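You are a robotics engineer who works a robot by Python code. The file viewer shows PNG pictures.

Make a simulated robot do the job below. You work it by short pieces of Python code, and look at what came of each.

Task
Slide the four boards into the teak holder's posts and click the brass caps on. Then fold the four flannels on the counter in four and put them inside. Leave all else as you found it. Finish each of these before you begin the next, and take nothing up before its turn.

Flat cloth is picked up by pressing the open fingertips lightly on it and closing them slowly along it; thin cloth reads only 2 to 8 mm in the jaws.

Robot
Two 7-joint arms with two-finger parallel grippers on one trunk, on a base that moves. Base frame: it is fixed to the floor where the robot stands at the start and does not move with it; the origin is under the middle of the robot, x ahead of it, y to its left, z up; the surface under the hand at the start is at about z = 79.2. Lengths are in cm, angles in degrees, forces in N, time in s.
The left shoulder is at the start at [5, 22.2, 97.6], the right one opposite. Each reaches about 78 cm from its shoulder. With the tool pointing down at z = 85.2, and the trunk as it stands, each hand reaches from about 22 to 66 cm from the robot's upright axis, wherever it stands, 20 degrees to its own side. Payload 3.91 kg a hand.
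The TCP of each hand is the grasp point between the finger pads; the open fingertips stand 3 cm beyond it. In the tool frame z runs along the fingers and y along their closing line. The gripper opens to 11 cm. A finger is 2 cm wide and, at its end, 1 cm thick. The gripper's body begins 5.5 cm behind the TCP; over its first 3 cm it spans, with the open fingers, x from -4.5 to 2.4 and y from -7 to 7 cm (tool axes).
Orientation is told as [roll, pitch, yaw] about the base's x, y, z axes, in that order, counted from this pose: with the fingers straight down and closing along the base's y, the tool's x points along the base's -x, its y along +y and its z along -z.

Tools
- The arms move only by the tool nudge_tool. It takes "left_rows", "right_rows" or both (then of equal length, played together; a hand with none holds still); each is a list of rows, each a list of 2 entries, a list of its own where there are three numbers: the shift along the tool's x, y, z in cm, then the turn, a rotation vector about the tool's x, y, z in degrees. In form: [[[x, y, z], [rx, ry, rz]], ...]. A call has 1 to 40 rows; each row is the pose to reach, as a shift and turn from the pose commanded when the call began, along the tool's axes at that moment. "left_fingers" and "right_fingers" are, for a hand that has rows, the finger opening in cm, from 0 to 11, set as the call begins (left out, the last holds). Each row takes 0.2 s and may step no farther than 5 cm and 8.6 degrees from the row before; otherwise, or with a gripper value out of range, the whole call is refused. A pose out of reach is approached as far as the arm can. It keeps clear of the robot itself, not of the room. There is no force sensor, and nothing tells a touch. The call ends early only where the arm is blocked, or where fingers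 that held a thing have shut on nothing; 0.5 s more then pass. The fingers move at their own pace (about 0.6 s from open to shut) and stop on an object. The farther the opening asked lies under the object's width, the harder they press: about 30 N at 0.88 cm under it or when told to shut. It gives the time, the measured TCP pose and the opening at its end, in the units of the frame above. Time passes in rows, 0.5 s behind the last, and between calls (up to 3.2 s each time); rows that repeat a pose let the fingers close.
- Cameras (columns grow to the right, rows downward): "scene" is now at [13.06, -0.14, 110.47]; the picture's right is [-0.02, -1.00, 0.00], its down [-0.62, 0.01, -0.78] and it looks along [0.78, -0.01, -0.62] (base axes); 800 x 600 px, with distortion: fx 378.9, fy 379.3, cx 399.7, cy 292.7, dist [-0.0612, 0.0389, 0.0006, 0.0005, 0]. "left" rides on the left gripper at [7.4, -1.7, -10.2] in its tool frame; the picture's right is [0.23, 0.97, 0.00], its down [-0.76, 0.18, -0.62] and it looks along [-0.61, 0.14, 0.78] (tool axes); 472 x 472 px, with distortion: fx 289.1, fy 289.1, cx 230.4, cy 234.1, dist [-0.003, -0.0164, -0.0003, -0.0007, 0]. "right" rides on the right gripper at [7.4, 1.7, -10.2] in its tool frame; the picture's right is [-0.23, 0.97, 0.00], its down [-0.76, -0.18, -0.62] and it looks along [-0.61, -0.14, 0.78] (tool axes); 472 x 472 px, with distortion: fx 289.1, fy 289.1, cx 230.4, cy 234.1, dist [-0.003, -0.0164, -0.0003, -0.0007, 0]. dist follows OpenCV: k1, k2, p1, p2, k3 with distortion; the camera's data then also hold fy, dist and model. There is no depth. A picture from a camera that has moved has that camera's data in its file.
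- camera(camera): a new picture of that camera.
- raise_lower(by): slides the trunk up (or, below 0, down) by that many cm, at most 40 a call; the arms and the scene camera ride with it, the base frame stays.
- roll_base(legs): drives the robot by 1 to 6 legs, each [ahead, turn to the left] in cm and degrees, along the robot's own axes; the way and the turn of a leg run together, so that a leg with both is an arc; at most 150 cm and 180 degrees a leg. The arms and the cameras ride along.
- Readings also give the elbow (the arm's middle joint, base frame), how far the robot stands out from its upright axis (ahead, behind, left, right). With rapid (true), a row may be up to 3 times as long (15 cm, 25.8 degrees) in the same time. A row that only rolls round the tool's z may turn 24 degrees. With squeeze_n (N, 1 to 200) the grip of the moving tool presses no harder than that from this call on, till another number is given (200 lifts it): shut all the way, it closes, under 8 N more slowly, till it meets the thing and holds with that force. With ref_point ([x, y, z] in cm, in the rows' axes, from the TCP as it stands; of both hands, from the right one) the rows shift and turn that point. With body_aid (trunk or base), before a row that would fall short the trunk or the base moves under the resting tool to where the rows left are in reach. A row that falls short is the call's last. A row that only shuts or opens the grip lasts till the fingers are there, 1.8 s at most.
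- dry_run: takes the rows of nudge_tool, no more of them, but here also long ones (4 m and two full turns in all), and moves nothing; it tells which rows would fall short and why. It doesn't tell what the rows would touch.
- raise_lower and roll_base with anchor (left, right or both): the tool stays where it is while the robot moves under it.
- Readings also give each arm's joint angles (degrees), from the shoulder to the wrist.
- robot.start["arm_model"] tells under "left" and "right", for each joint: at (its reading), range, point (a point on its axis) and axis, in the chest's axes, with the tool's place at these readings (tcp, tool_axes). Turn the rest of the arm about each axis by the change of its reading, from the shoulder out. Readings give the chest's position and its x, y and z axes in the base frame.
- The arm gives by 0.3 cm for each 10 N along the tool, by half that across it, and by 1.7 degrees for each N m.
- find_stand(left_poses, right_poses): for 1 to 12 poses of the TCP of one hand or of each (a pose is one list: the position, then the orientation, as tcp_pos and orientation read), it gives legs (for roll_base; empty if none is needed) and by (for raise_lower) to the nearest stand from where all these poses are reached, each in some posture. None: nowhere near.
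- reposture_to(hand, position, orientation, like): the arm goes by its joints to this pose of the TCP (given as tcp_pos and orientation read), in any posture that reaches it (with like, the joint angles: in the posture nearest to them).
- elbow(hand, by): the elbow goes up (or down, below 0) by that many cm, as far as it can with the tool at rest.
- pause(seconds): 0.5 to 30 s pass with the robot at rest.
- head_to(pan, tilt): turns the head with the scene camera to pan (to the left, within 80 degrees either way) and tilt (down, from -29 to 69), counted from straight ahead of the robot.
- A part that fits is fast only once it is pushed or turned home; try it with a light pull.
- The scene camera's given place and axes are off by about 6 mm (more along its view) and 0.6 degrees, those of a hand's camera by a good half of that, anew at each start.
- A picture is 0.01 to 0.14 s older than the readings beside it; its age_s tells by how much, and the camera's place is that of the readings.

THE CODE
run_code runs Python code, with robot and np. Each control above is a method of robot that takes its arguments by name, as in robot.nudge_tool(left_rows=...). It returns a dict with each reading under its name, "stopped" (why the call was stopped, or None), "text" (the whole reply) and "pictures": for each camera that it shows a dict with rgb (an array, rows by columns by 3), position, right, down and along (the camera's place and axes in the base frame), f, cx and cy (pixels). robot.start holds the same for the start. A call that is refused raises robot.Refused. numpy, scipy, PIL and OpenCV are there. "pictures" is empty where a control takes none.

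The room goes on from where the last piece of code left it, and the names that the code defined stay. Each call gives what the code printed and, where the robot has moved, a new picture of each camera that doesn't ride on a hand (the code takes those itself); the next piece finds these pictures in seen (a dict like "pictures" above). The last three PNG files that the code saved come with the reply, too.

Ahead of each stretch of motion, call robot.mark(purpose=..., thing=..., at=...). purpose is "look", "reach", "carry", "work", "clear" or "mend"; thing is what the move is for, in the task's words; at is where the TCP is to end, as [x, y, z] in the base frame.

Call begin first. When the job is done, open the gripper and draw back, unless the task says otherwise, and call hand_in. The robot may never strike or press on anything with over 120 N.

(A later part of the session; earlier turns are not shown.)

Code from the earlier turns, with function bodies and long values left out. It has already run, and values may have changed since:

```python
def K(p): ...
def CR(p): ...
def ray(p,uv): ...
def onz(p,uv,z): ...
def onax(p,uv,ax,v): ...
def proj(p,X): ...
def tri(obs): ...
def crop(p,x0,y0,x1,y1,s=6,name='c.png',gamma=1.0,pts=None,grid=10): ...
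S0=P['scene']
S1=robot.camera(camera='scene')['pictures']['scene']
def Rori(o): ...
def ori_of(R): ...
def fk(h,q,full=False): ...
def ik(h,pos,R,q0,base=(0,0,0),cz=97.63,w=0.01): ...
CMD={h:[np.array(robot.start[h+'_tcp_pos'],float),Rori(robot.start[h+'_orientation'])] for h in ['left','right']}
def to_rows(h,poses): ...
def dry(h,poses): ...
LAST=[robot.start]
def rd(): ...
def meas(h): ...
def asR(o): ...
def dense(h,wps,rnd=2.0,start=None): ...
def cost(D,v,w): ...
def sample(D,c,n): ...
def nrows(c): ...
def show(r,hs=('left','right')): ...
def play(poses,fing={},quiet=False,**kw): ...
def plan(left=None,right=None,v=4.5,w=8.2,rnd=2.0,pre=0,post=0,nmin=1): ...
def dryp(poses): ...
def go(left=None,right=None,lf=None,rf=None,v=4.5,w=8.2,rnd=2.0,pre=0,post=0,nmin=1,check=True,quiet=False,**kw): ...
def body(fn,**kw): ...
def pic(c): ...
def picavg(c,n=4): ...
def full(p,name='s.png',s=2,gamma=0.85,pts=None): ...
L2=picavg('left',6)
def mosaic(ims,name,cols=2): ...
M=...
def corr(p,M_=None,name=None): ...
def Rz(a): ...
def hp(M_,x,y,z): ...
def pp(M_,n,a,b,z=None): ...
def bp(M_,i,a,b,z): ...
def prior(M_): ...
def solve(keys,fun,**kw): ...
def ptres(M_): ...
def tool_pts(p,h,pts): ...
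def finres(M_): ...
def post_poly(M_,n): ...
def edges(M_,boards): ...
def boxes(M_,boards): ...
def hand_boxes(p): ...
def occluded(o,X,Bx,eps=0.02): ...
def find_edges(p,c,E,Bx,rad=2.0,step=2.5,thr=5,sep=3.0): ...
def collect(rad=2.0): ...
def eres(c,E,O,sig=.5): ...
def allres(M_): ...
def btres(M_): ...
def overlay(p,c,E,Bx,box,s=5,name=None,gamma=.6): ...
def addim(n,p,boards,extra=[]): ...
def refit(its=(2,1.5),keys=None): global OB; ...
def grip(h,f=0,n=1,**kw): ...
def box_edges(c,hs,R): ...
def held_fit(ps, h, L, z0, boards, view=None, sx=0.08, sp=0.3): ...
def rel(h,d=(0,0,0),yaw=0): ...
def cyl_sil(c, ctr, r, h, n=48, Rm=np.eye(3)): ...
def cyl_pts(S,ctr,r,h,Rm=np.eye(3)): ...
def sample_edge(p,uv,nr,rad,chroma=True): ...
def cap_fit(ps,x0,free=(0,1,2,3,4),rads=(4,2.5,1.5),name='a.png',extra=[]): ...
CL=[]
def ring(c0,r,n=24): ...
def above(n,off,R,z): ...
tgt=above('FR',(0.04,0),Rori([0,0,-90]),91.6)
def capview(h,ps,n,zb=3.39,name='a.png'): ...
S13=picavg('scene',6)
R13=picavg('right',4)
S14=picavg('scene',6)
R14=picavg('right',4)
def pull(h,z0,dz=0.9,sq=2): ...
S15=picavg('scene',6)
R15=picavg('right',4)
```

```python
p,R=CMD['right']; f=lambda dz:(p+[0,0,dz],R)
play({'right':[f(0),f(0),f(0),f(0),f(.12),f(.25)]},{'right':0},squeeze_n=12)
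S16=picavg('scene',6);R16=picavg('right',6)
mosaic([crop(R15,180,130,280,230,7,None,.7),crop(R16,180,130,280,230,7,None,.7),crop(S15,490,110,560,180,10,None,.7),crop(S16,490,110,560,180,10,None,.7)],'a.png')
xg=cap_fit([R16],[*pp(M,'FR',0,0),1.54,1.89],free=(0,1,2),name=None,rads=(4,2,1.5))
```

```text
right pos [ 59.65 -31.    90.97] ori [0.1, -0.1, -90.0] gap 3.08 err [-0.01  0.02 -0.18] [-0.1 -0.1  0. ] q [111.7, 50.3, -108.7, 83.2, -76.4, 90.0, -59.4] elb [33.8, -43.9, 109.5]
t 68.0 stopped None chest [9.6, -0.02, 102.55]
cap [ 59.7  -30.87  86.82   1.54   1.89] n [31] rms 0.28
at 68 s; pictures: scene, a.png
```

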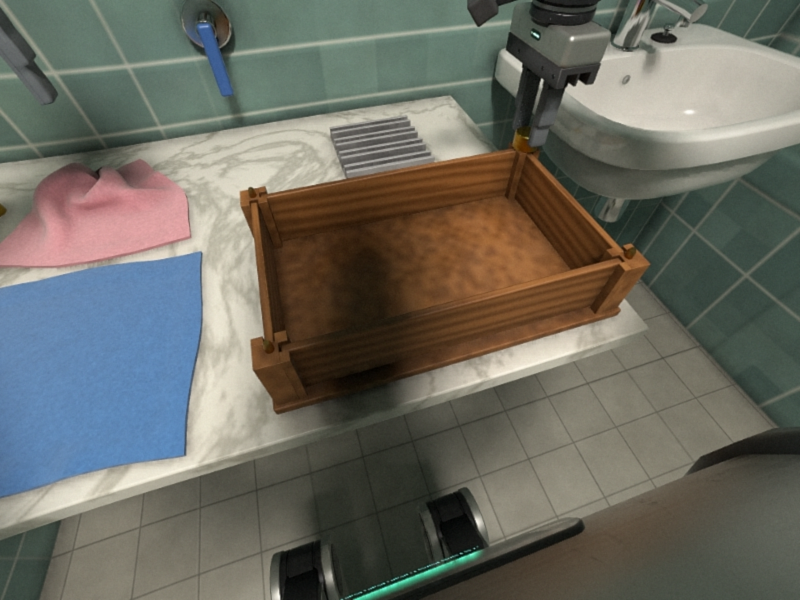

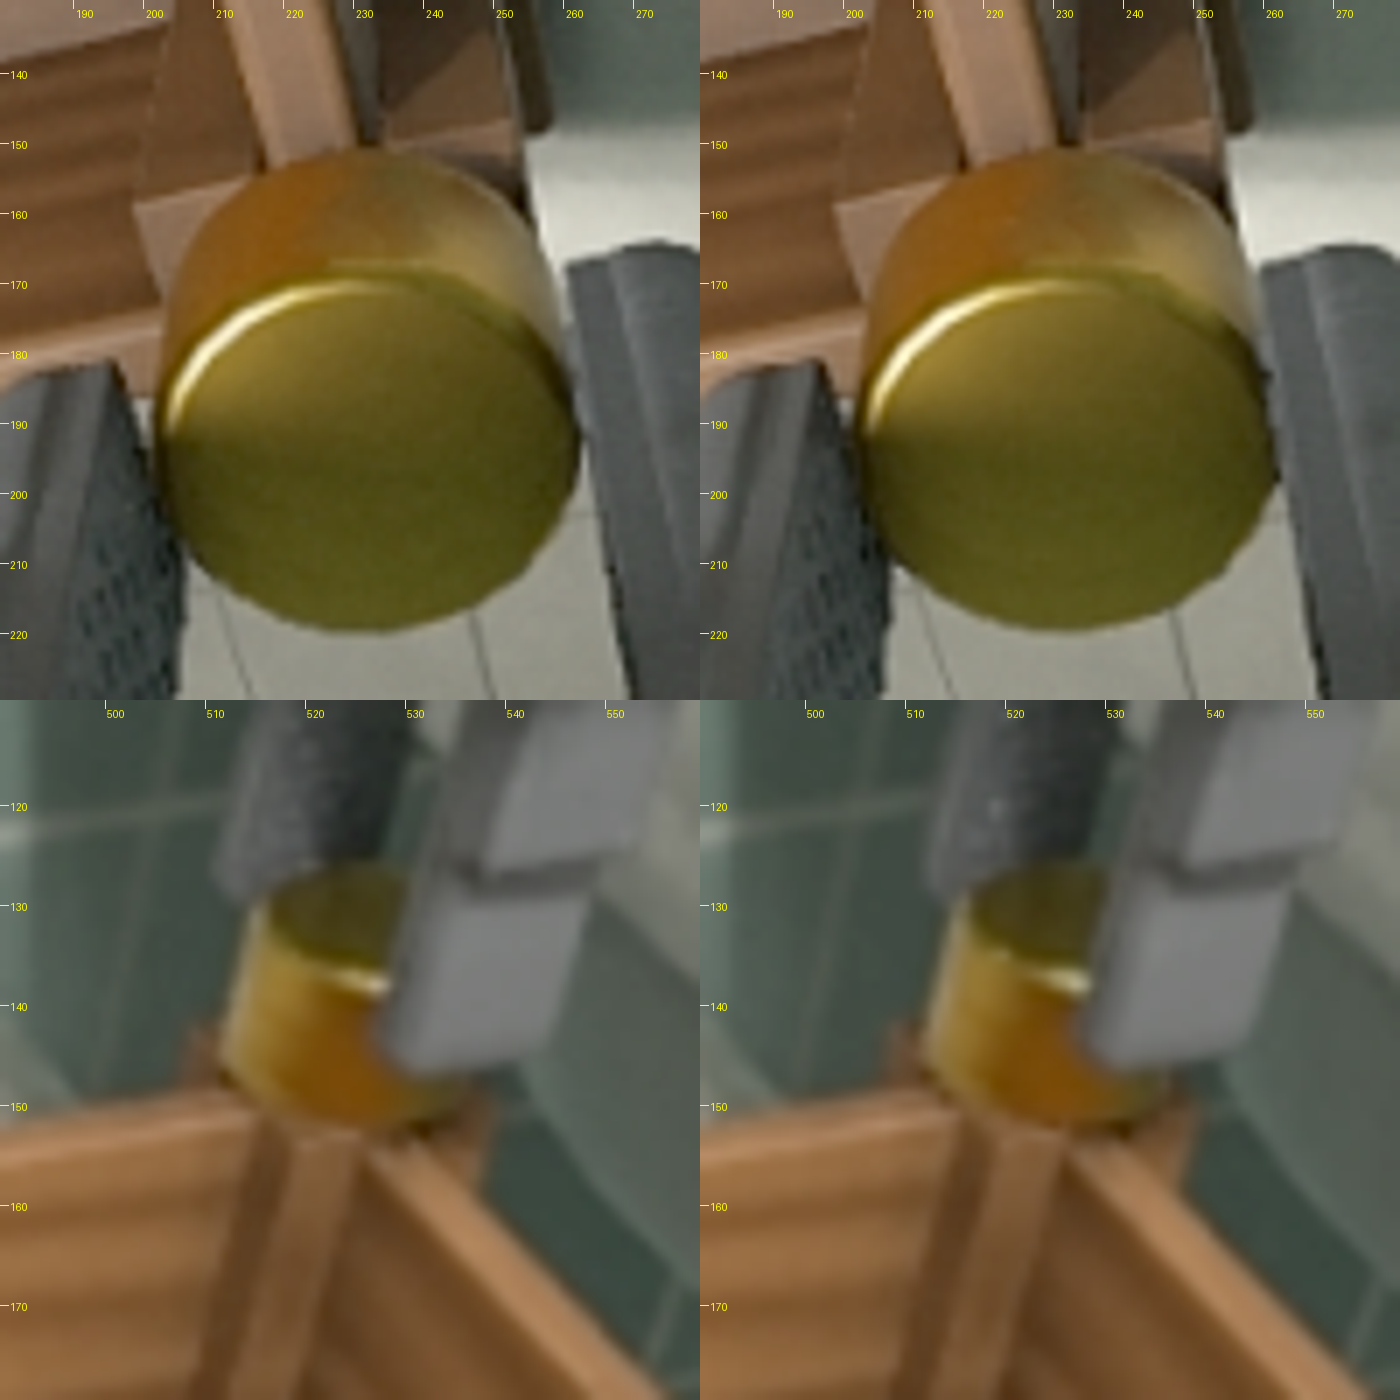

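```python
robot.mark(purpose='clear',thing='far right brass cap',at=[54,-44,99])
grip('right',5.0,quiet=True,squeeze_n=200)
p0=CMD['right'][0].copy()
go(right=[(p0+[0,0,6],None),([54,-44,99],-90)],rnd=3)
r=robot.head_to(pan=15,tilt=48); LAST[0]=r
for pos,yaw in [([61.2,41.9,81.4],0),([61.2,41.9,81.4],45),([38.6,3.95,90],0),([38.6,3.95,90],45),([38.6,3.95,90],90)]:
    print(pos,yaw,ik('left',pos,Rori([0,0,yaw]),np.array(rd()['left_joint angles']),(9.55,0,0),102.6))
S17=picavg('scene',4); full(S17,'s.png')
```

```text
right pos [ 54.   -44.03  99.09] ori [0.1, 0.0, -90.0] gap 4.96 err [ 0.   -0.03  0.09] [ 0.  -0.1 -0. ] q [123.8, 65.4, -107.5, 79.3, -79.0, 105.6, -76.7] elb [26.6, -48.5, 109.9]
t 70.6 stopped None chest [9.57, 0.01, 102.56]
[61.2, 41.9, 81.4] 0 (array([ 104.03,   54.  , -118.65,   68.43,  -75.75,   77.29, -169.23]), np.float64(9.406594446365056e-05))
[61.2, 41.9, 81.4] 45 (array([ 105.5 ,   53.5 , -121.34,   68.44,  -74.2 ,   76.29, -124.49]), np.float64(0.00015761948352421018))
[38.6, 3.95, 90] 0 (array([ 122.99,   21.86, -106.69,  124.37,  -65.61,   71.11,  -86.15]), np.float64(0.00034419084406742617))
[38.6, 3.95, 90] 45 (array([ 133.96,   17.73, -116.69,  124.37,  -57.52,   61.05,  -47.09]), np.float64(0.000494692707087554))
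[38.6, 3.95, 90] 90 (array([ 160.6 ,   -3.62, -139.82,  124.36,  -15.43,   39.42,  -38.63]), np.float64(0.0005094930288352608))
at 72 s; pictures: scene, s.png
```

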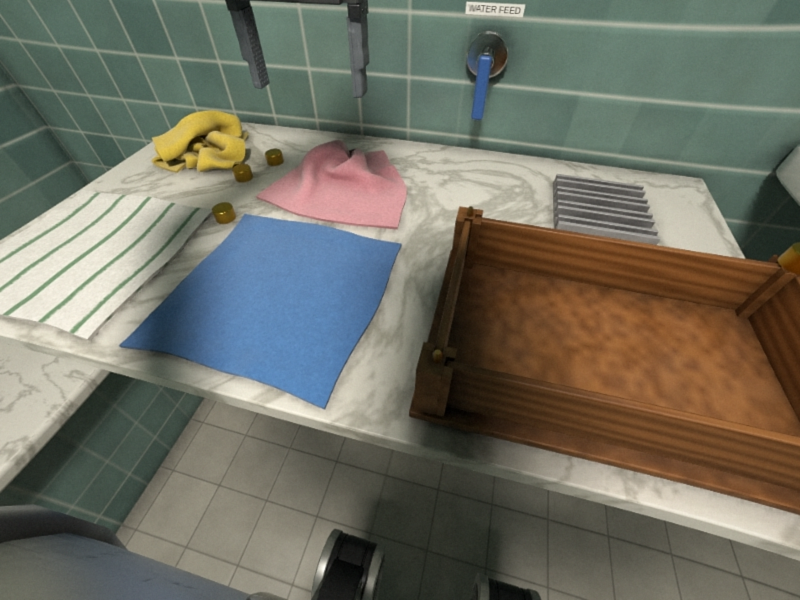

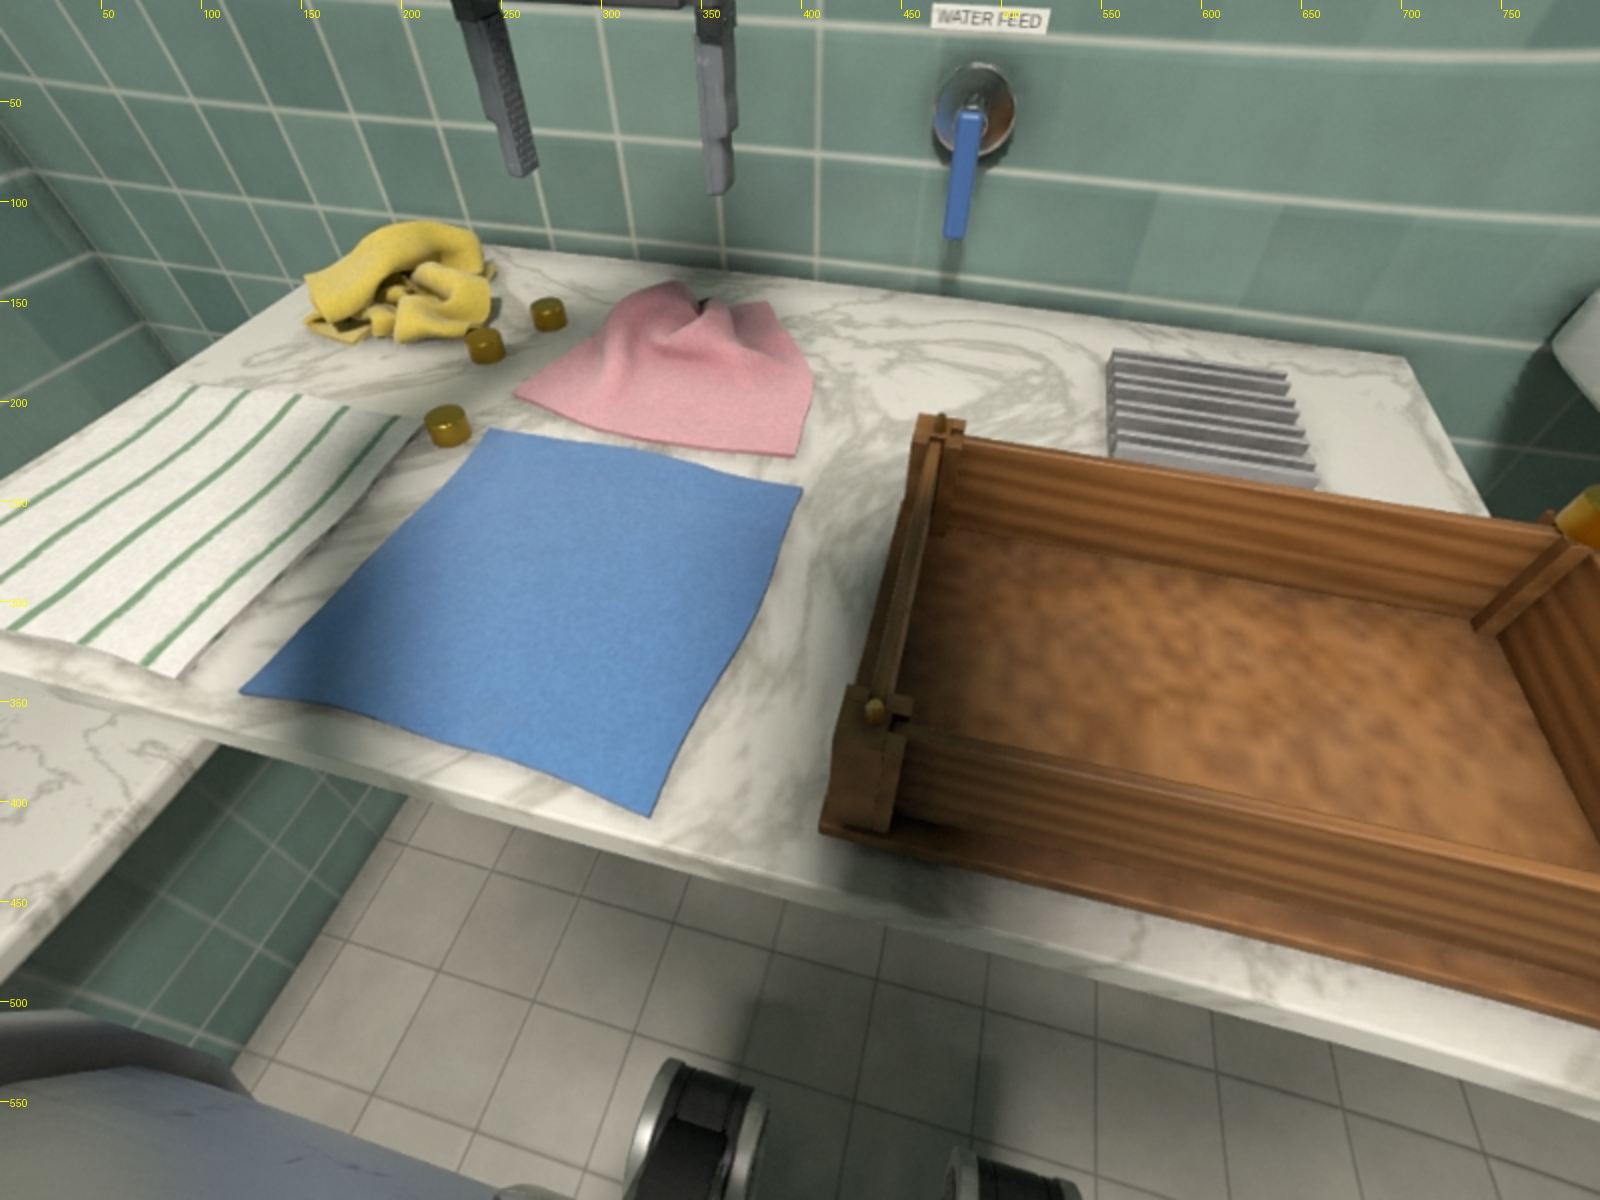

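```python
c1=cap_fit([S0,S1,L2,S17],CL[0],free=(0,1),name=None)
robot.mark(purpose='reach',thing='second brass cap',at=[float(c1[0]),float(c1[1]),81.35])
go(left=[([c1[0],c1[1],89],85),([c1[0],c1[1],85],85)],lf=5.0,v=4,rnd=2)
L3=picavg('left',4)
x=cap_fit([L3],c1,free=(0,1),name='a.png')
full(L3,'l.png')
```

```text
cap [61.19 41.89 77.99  1.54  1.89] n [50, 48, 25, 49] rms 0.29
left pos [61.23 41.92 85.  ] ori [0.3, 0.0, 85.1] gap 5.03 err [0.04 0.03 0.  ] [0.03 0.3  0.1 ] q [110.5, 53.0, -122.6, 68.1, -72.5, 80.5, -84.9] elb [33.0, 45.0, 108.3]
t 75.0 stopped None chest [9.56, -0.0, 102.59]
cap [61.42 41.9  77.99  1.54  1.89] n [47] rms 0.57
at 75 s; pictures: scene, a.png, l.png
```

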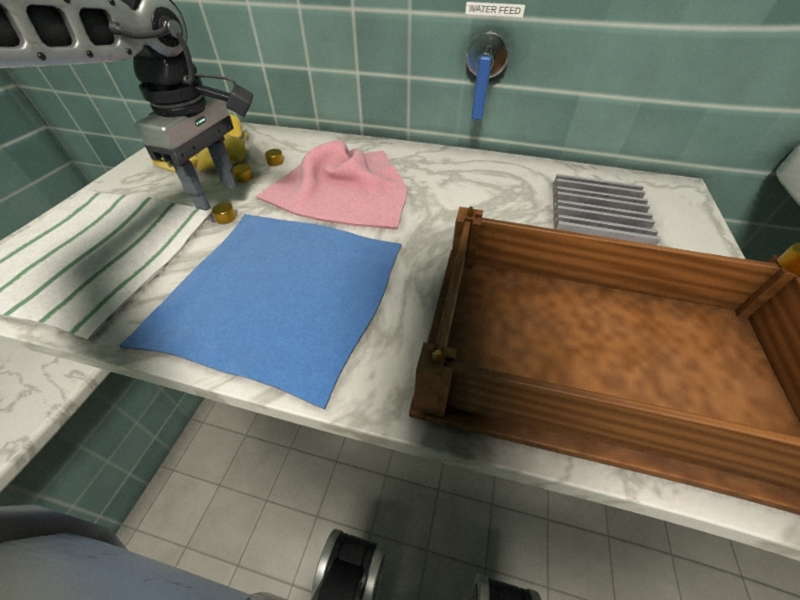

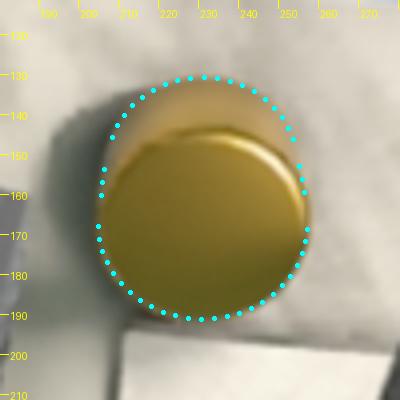

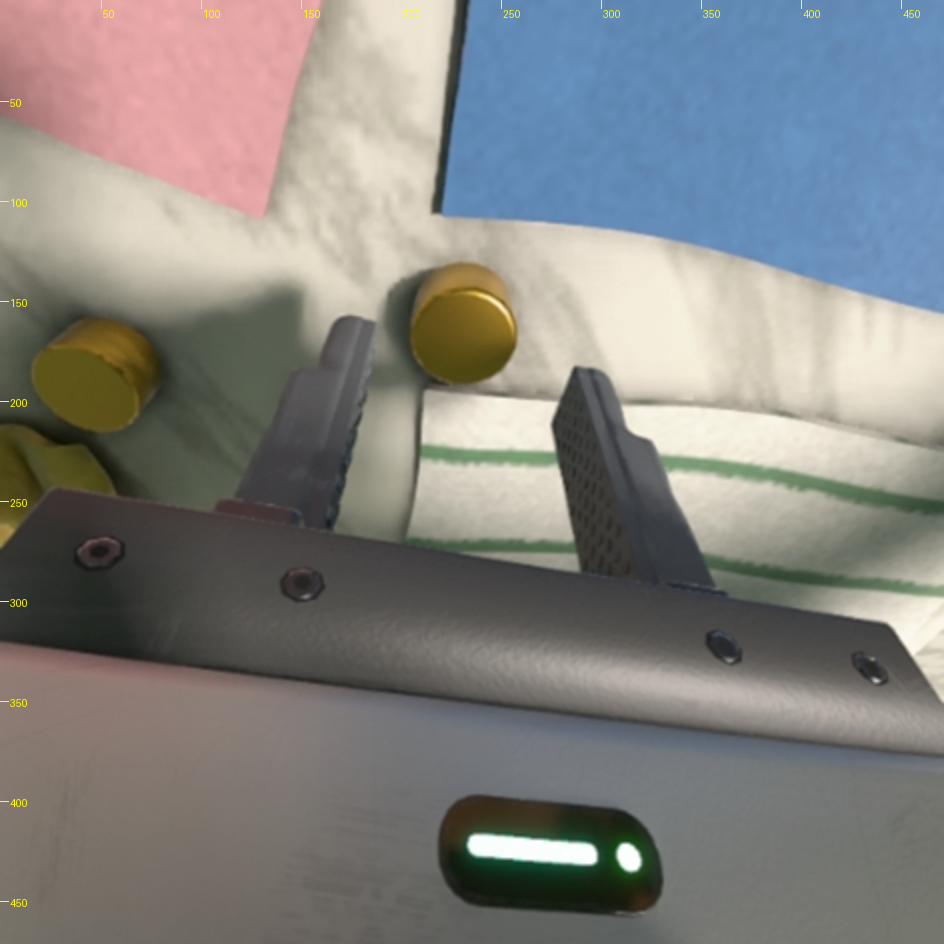

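```python
go(left=[([61.36,41.88,81.36],85)],v=2)
grip('left',0,squeeze_n=200)
G=meas('left')
L4=picavg('left',4)
xg=cap_fit([L4],x,free=(0,1),name='b.png',rads=(3,2,1.5)); off=G[1].T@(xg[:3]-G[0]); print('cap in tool',off)
tgt=above('NL',(off[0],0),Rori([0,0,45]),91.6)
robot.mark(purpose='carry',thing='brass cap to the near left post',at=[float(tgt[0]),float(tgt[1]),90.0])
go(left=[([61,41.5,88],None),(tgt+[3,5,2.2],47),(tgt+[0,0,1.6],45),(tgt,None)],v=4.3,rnd=2)
S13=picavg('scene',6);L5=picavg('left',4)
capview('left',[S13,L5],'NL',off[2])
print(meas('left')[0]-tgt)
```

```text
left pos [61.43 41.86 81.31] ori [0.3, -0.1, 85.0] gap 5.03 err [ 0.07 -0.02 -0.05] [0.13 0.29 0.  ] q [106.9, 52.1, -124.7, 67.4, -71.8, 75.2, -85.2] elb [33.6, 44.7, 107.2]
t 75.9 stopped None chest [9.56, -0.01, 102.58]
left pos [61.41 41.85 81.33] ori [0.3, -0.1, 85.0] gap 2.99 err [ 0.05 -0.03 -0.03] [0.13 0.29 0.  ] q [107.0, 52.1, -124.7, 67.5, -71.9, 75.3, -85.2] elb [33.6, 44.7, 107.2]
t 76.4 stopped None chest [9.57, -0.0, 102.57]
cap [61.46 41.89 77.99  1.54  1.89] n [21] rms 0.32
cap in tool [-0.04 -0.07  3.33]
left pos [38.53  3.9  91.64] ori [0.2, 0.2, 45.2] gap 2.99 err [-0.01  0.    0.04] [-0.    0.28  0.2 ] q [126.6, 21.8, -106.8, 123.4, -61.2, 71.3, -43.3] elb [37.7, 31.5, 119.0]
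t 79.8 stopped None chest [9.57, -0.0, 102.55]
[-0.01  0.    0.04]
at 80 s; pictures: scene, b.png, a.png
```

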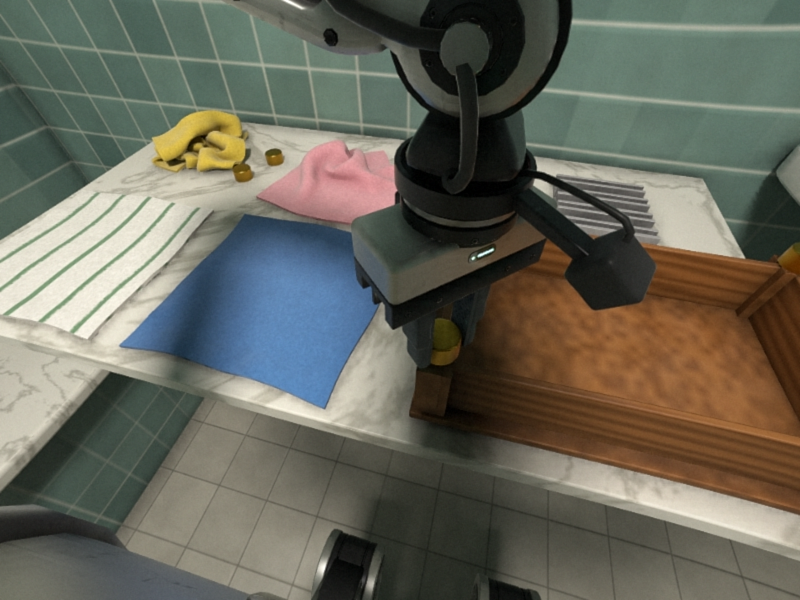

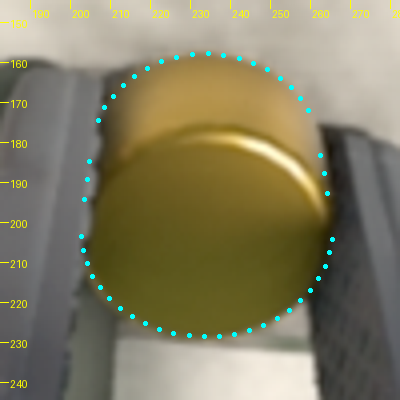

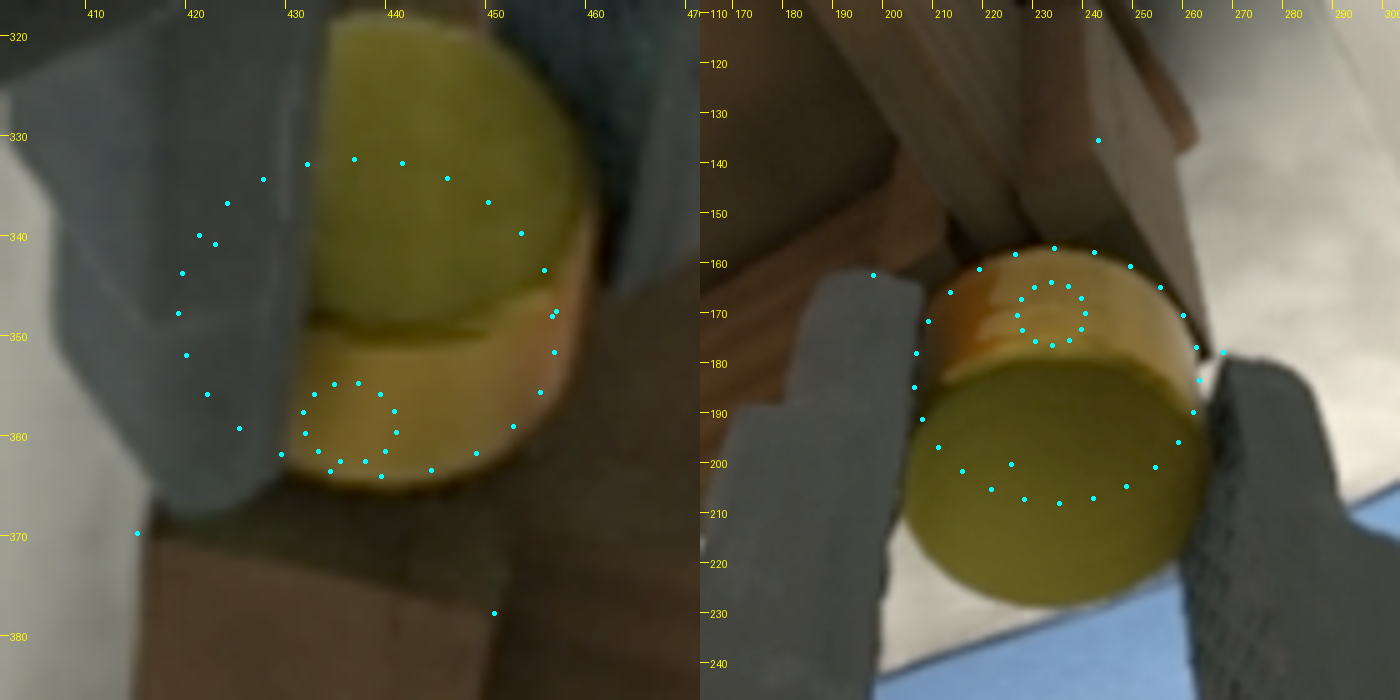

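```python
def click(h,tgt,zhome,dxy=(0,0)):
    xy=np.array([tgt[0]+dxy[0],tgt[1]+dxy[1],0])
    go(**{h:[(xy+[0,0,zhome-0.15],None)]},v=0.5)
    z1=meas(h)[0][2]
    if z1>zhome+0.4: print('NOT ON THE PIN',z1); return False
    go(**{h:[(xy+[0,0,zhome-0.9],None)]},v=0.35)
    z2=meas(h)[0][2]
    R=CMD[h][1]
    play({h:[(xy+[0,0,z2+d],R) for d in(-.4,0,.15,.27)]})
    z3=meas(h)[0][2]; print('z rest,press,pull',z1,z2,z3,'lag',z2+.27-z3)
    return z2+.27-z3>0.15
robot.mark(purpose='work',thing='click the brass cap on the near left post',at=[float(tgt[0]),float(tgt[1]),89.95])
ok=click('left',tgt,89.95,(0.06,-0.03))
S14=picavg('scene',6);L6=picavg('left',4)
capview('left',[S14,L6],'NL',off[2])
```

```text
left pos [38.6   3.9  90.02] ori [0.3, 0.0, 45.2] gap 2.99 err [-0.    0.03  0.22] [0.21 0.21 0.2 ] q [124.9, 21.0, -108.4, 124.0, -63.9, 69.6, -42.1] elb [38.3, 31.1, 118.3]
t 81.0 stopped None chest [9.54, 0.02, 102.57]
left pos [38.57  3.97 89.89] ori [-0.1, -0.1, 45.2] gap 3.01 err [-0.03  0.1   0.84] [ 0.   -0.14  0.2 ] q [124.8, 21.1, -108.6, 124.4, -64.6, 69.3, -41.7] elb [38.3, 31.2, 118.3]
t 81.9 stopped None chest [9.47, 0.04, 102.58]
left pos [38.57  3.97 89.89] ori [0.0, 0.0, 45.1] gap 2.99 err [-0.03  0.1  -0.27] [0.  0.  0.1] q [124.8, 21.3, -108.4, 124.5, -64.5, 69.4, -41.7] elb [38.2, 31.3, 118.2]
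t 82.9 stopped None chest [9.59, 0.01, 102.53]
z rest,press,pull 90.02 89.89 89.89 lag 0.269999999999996
at 83 s; pictures: scene, a.png
```

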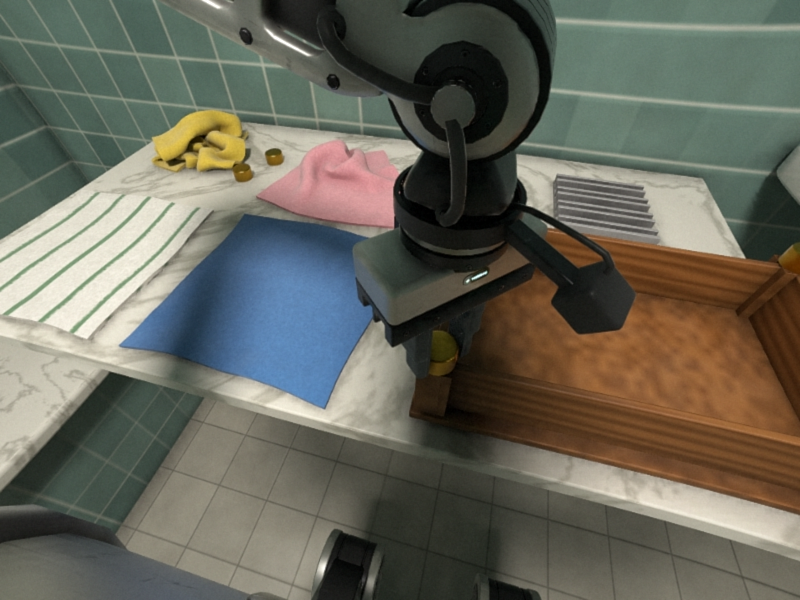

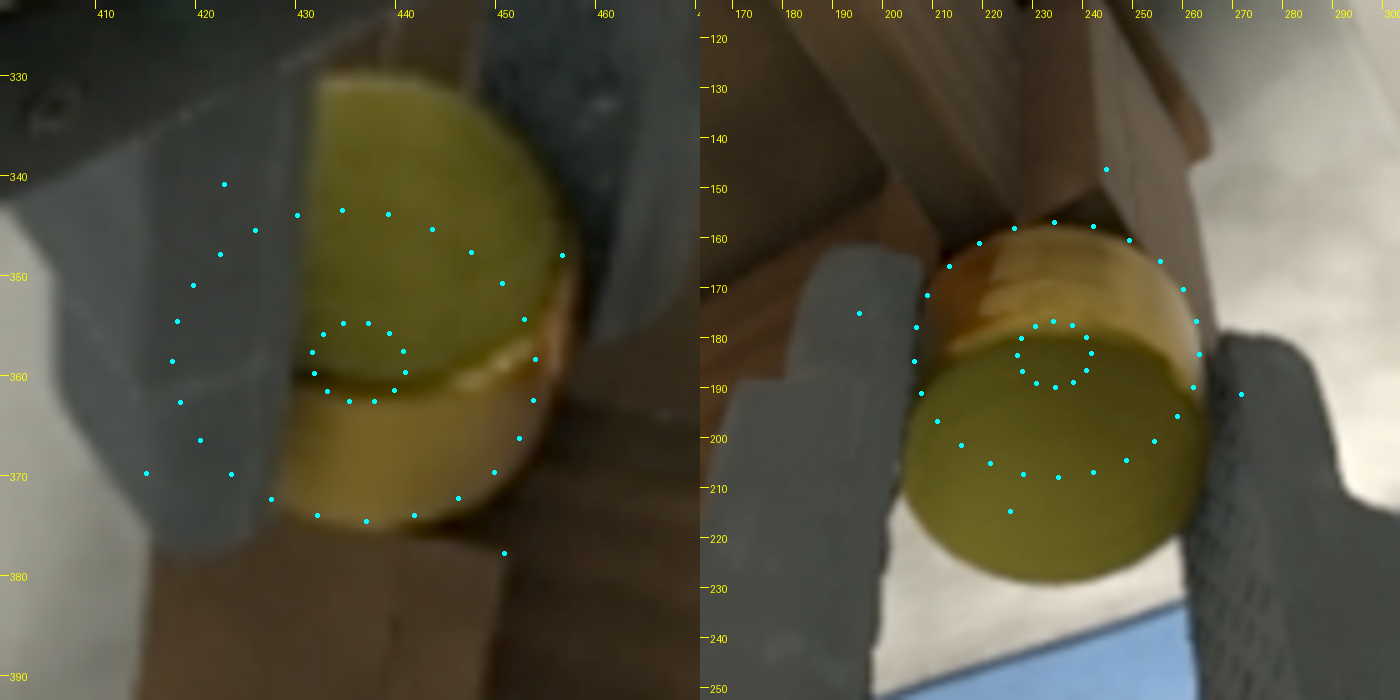

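```python
def base_now():
    r=rd(); a=r['chest axes'][0]; return np.array([r['chest position'][0],r['chest position'][1],np.degrees(np.arctan2(a[1],a[0]))])
def after(legs,b=None):
    b=base_now() if b is None else np.array(b,float)
    for d,t in legs:
        th=np.radians(t); dx,dy=(d,0) if abs(t)<1e-6 else (d*np.sin(th)/th,d*(1-np.cos(th))/th)
        v=Rz(b[2])@[dx,dy,0]; b=b+[v[0],v[1],t]
    return b
def as_now(pos,o,b,dz=0):
    n=base_now(); T=Rz(n[2]-b[2]); 
    return T@(np.array(pos,float)-[b[0],b[1],dz])+[n[0],n[1],0], T@asR(o)
b=after([[8.5,-15]]);print(b)
W=[([45,10,96],45),([72.7,45.3,90],60),([72.7,45.3,81.3],60),([72.7,45.3,93],60),([59.6,3.95,93],20),([59.6,3.95,89],20),([59.6,3.95,94],20),([79.2,42.5,88],60),([79.2,42.5,81.3],60),([76,40,94],60),([55,0,95],10),([38.6,-31,94],-30),([38.6,-31,89],-30)]
print(dry('left',[as_now(p,o,b) for p,o in W]))
```

```text
[ 17.99  -1.1  -15.01]
left hand would fall short: row 12, 13 (row 12: the arm would meet the robot's body; short by 4.0 cm and 5.0 degrees; no clear posture reaches the last pose from here; it does with the tool turned by [-14.0, 4.0, 0.0] degrees about the base axes; with body_aid the robot looks for a place from which the rows are in reach)
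at 83 s; pictures: scene
```

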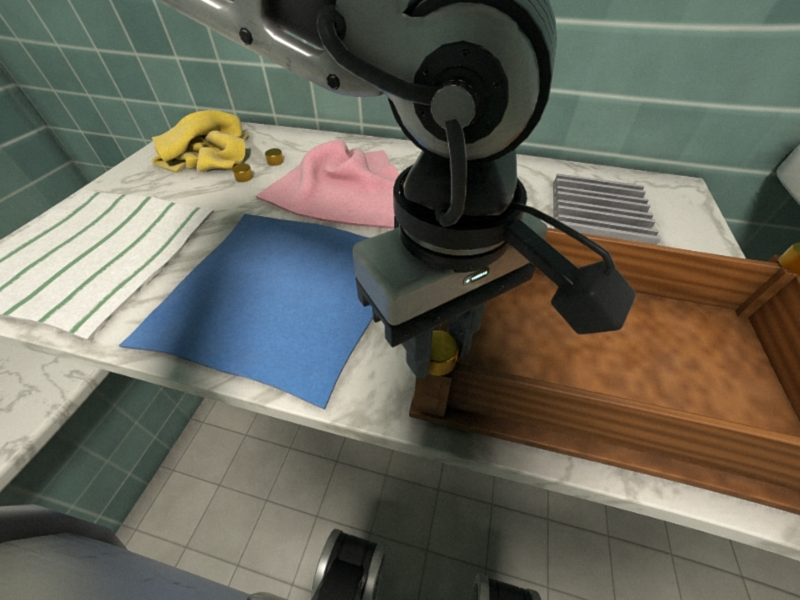

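```python
for leg in [[6.5,-20],[5.5,-24],[5,-28]]:
    b=after([leg]);print(b,dry('left',[as_now(p,o,b) for p,o in W]))
```

```text
[ 15.96  -1.11 -20.01] every row is in reach
[ 14.93  -1.13 -24.01] every row is in reach
[ 14.39  -1.19 -28.01] left hand would fall short: row 1, 2 (row 1: joint 4 at its end (1 is at the shoulder); short by 5.5 cm and 7.0 degrees; another posture of the arm reaches the last pose; with body_aid the robot looks for a place from which the rows are in reach)
at 83 s; pictures: scene
```

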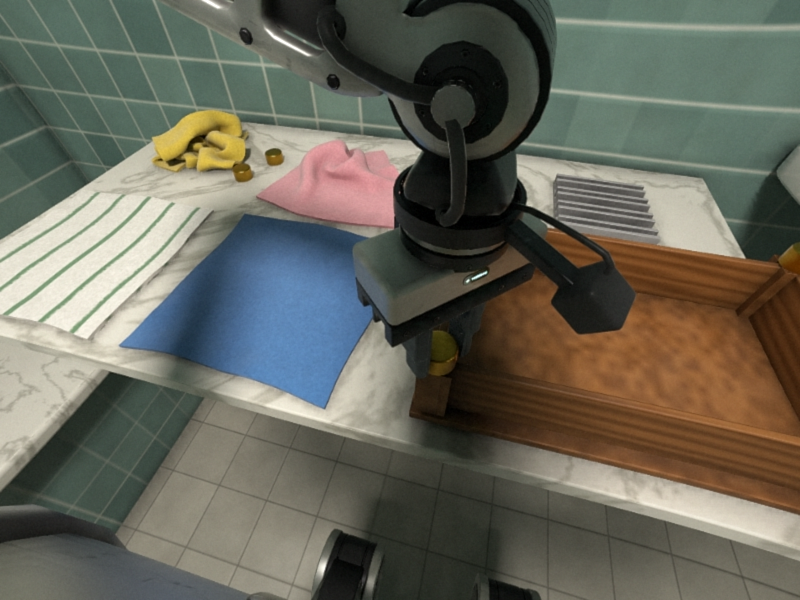

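```python
robot.mark(purpose='clear',thing='near left brass cap',at=[38.6,3.9,95])
grip('left',5.0,quiet=True)
p0=CMD['left'][0].copy()
robot.mark(purpose='reach',thing='third brass cap',at=[72.85,45.33,81.35])
go(left=[(p0+[0,0,5],None),([63,36,94],55)],rnd=3)
body('roll_base',legs=[[6,-23]],anchor='left')
go(left=[([72.85,45.33,91],55),([72.85,45.33,86.5],55)],v=4,rnd=2)
L3=picavg('left',4)
x=cap_fit([L3],[72.85,45.33,78,1.54,1.89],free=(0,1),name='a.png')
full(L3,'l.png')
```

```text
left pos [62.93 36.02 93.96] ori [-0.1, 0.2, 55.0] gap 5.0 err [-0.07  0.02 -0.04] [-0.22  0.03  0.  ] q [116.4, 45.6, -116.3, 65.6, -70.5, 91.4, -109.0] elb [34.8, 42.2, 111.6]
t 86.3 stopped None chest [9.56, -0.01, 102.54]
left pos [62.88 36.26 94.01] ori [-0.2, 0.0, 55.4] gap 5.0 err [-0.07  0.02 -0.04] [-0.22  0.03 -0.  ] q [124.8, 98.7, -99.9, 100.8, -90.5, 114.9, -99.4] elb [38.4, 45.6, 100.8]
right pos [ 39.44 -58.88  99.11] ori [0.0, 0.0, -113.0] gap 4.96 err [0.   0.01 0.1 ] [-0.13 -0.05  0.  ] q [123.2, 65.4, -106.7, 79.2, -79.2, 106.0, -76.4] elb [12.5, -52.5, 109.8]
t 90.3 stopped None chest [15.44, -1.14, 102.56]
[15.35, -0.88, -22.4] [0.9225, -0.386, 0.0] [50.0, 29.0, 58.0, 55.0]
left pos [72.81 45.35 86.39] ori [-0.1, 0.3, 55.1] gap 5.0 err [-0.04  0.02 -0.11] [-0.3   0.09  0.1 ] q [109.3, 84.9, -106.0, 61.3, -89.8, 93.8, -126.1] elb [44.2, 42.9, 103.6]
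t 91.9 stopped None chest [15.44, -1.15, 102.57]
cap [72.88 45.32 78.    1.54  1.89] n [49] rms 0.54
at 92 s; pictures: scene, a.png, l.png
```

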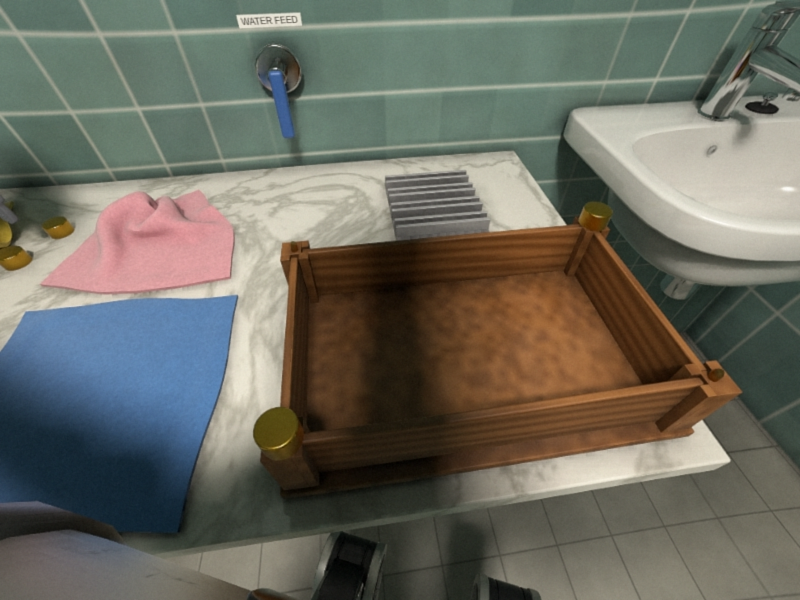

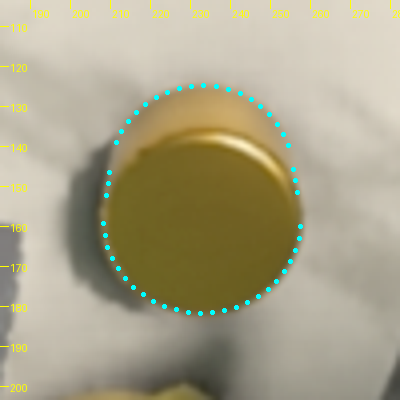

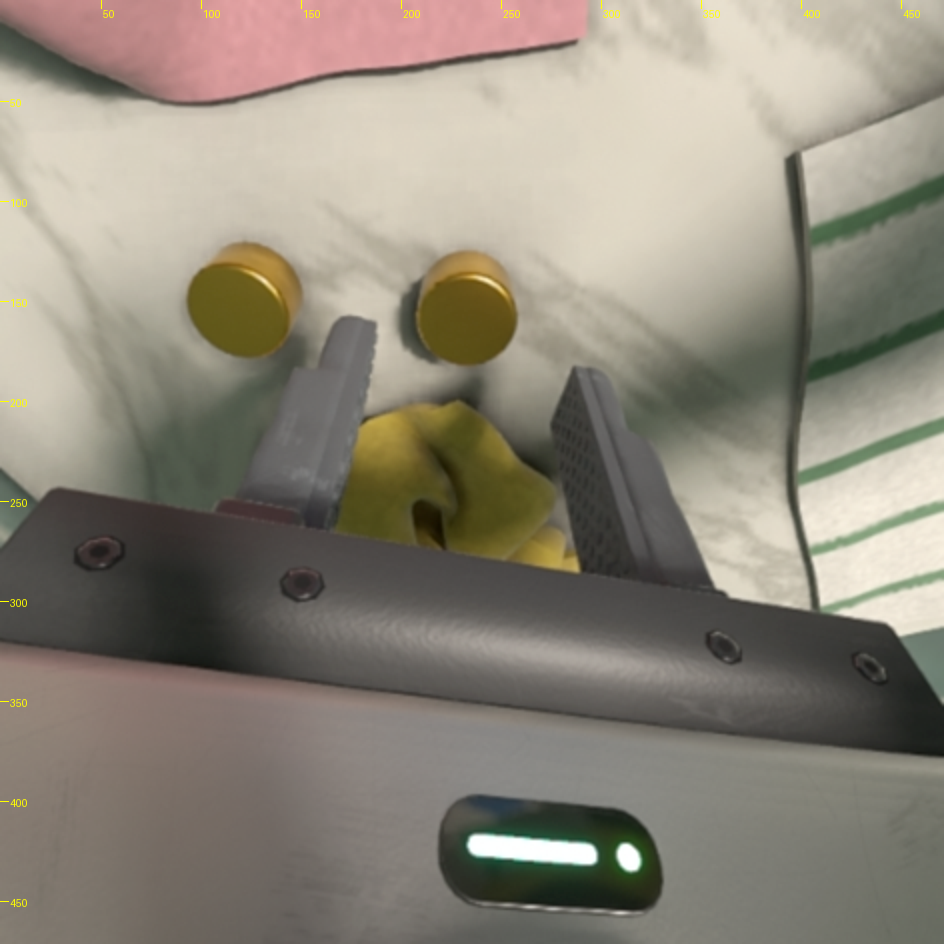

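```python
c3=cap_fit([L3],[79.35,42.46,78,1.54,1.89],free=(0,1),name=None)
Ly1=L3
go(left=[([72.88,45.32,81.42],55)],v=2)
grip('left',0)
G=meas('left')
L4=picavg('left',4)
xg=cap_fit([L4],x,free=(0,1),name=None,rads=(3,2,1.5)); off=G[1].T@(xg[:3]-G[0]); print('cap in tool',off)
tgt=above('FL',(off[0],0),Rori([0,0,20]),91.6)
robot.mark(purpose='carry',thing='brass cap to the far left post',at=[float(tgt[0]),float(tgt[1]),90.0])
go(left=[([72.3,44.5,90],None),(tgt+[2,6,2.2],23),(tgt+[0,0,1.6],20),(tgt,None)],v=4.3,rnd=2)
S13=picavg('scene',6);L5=picavg('left',4)
capview('left',[S13,L5],'FL',off[2])
print(meas('left')[0]-tgt)
```

```text
cap [79.38 42.46 78.    1.54  1.89] n [48] rms 0.35
left pos [72.8  45.36 81.29] ori [-0.1, 0.3, 55.1] gap 5.0 err [-0.08  0.04 -0.13] [-0.3   0.09  0.1 ] q [102.1, 85.0, -108.8, 61.4, -85.5, 84.7, -126.1] elb [44.2, 42.9, 102.9]
t 92.8 stopped None chest [15.45, -1.14, 102.57]
left pos [72.8  45.34 81.35] ori [-0.1, 0.3, 55.0] gap 3.04 err [-0.08  0.02 -0.07] [-0.3   0.09  0.  ] q [102.1, 85.0, -108.7, 61.5, -85.6, 84.8, -126.2] elb [44.2, 42.9, 102.9]
t 93.5 stopped None chest [15.44, -1.15, 102.56]
cap [72.88 45.33 78.    1.54  1.89] n [28] rms 0.61
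cap in tool [-0.05 -0.06  3.35]
left pos [59.45  3.95 91.63] ori [-0.1, -0.1, 19.9] gap 3.04 err [-0.07  0.01  0.03] [-0.06 -0.13 -0.1 ] q [114.5, 54.9, -103.1, 115.7, -74.6, 90.4, -78.1] elb [53.5, 32.2, 109.9]
t 96.7 stopped None chest [15.44, -1.15, 102.55]
[-0.07  0.01  0.03]
at 97 s; pictures: scene, a.png
```

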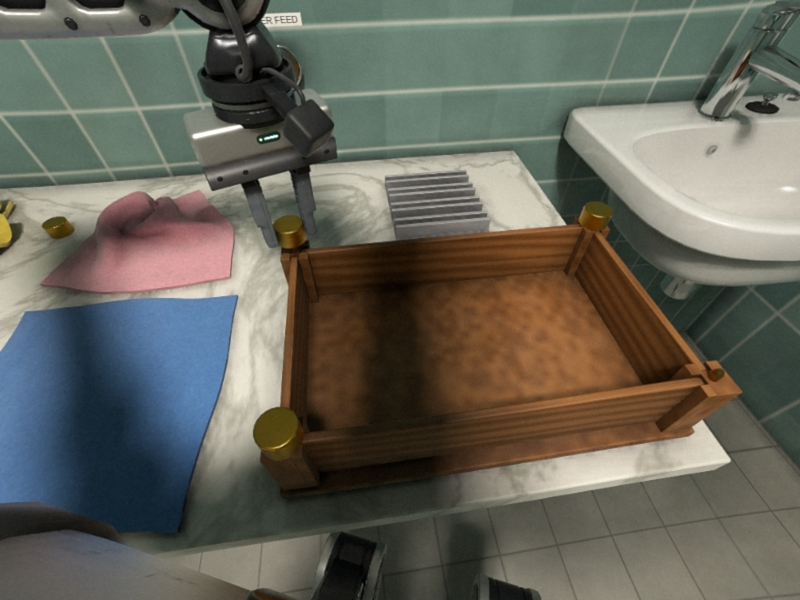

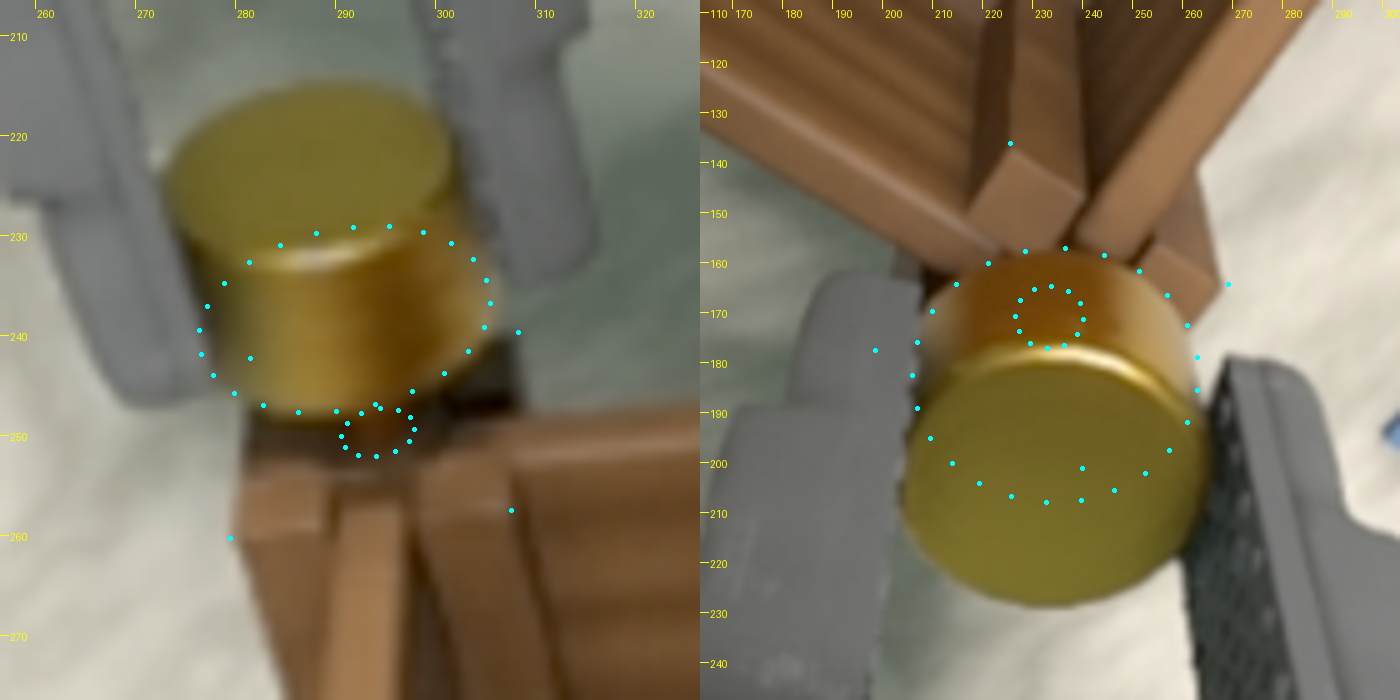

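```python
robot.mark(purpose='work',thing='click the brass cap on the far left post',at=[float(tgt[0]),float(tgt[1]),89.95])
ok=click('left',tgt,89.95,(0.12,0.0))
S14=picavg('scene',6);L6=picavg('left',4)
capview('left',[S14,L6],'FL',off[2])
print(ok)
if ok:
    robot.mark(purpose='clear',thing='far left brass cap',at=[59.6,3.9,95])
    grip('left',5.0,quiet=True)
    p0=CMD['left'][0].copy()
    robot.mark(purpose='reach',thing='last brass cap',at=[79.38,42.46,81.35])
    go(left=[(p0+[0,0,4.5],None),([79.38,42.46,91],45),([79.38,42.46,86],45)],v=4.3,rnd=2)
    L3=picavg('left',4); Ly2=L3
    x=cap_fit([L3],c3,free=(0,1),name=None)
    full(L3,'l.png')
```

```text
left pos [59.55  3.94 90.09] ori [-0.1, -0.2, 19.9] gap 3.04 err [-0.09  0.    0.29] [-0.03 -0.22 -0.1 ] q [112.5, 55.1, -103.9, 116.3, -76.7, 88.6, -77.9] elb [53.7, 32.2, 109.2]
t 97.9 stopped None chest [15.41, -1.14, 102.56]
left pos [59.51  3.96 89.98] ori [-0.1, -0.3, 19.9] gap 3.04 err [-0.13  0.02  0.93] [ 0.01 -0.32 -0.1 ] q [112.2, 55.2, -103.9, 116.4, -77.0, 88.5, -77.9] elb [53.7, 32.2, 109.2]
t 98.7 stopped None chest [15.33, -1.14, 102.57]
left pos [59.52  3.96 89.98] ori [-0.1, -0.1, 19.9] gap 3.04 err [-0.12  0.02 -0.27] [-0.06 -0.13 -0.1 ] q [112.3, 55.3, -103.7, 116.4, -76.7, 88.7, -77.9] elb [53.7, 32.3, 109.1]
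t 99.6 stopped None chest [15.45, -1.15, 102.52]
z rest,press,pull 90.09 89.98 89.98 lag 0.269999999999996
True
left pos [79.28 42.53 85.95] ori [0.1, 0.3, 44.8] gap 5.03 err [-0.1   0.07 -0.05] [-0.14  0.28 -0.2 ] q [101.6, 67.3, -106.4, 38.0, -82.7, 90.3, -142.4] elb [51.0, 37.0, 104.7]
t 103.5 stopped None chest [15.44, -1.14, 102.55]
cap [79.43 42.44 78.    1.54  1.89] n [48] rms 0.52
at 103 s; pictures: scene, a.png, l.png
```

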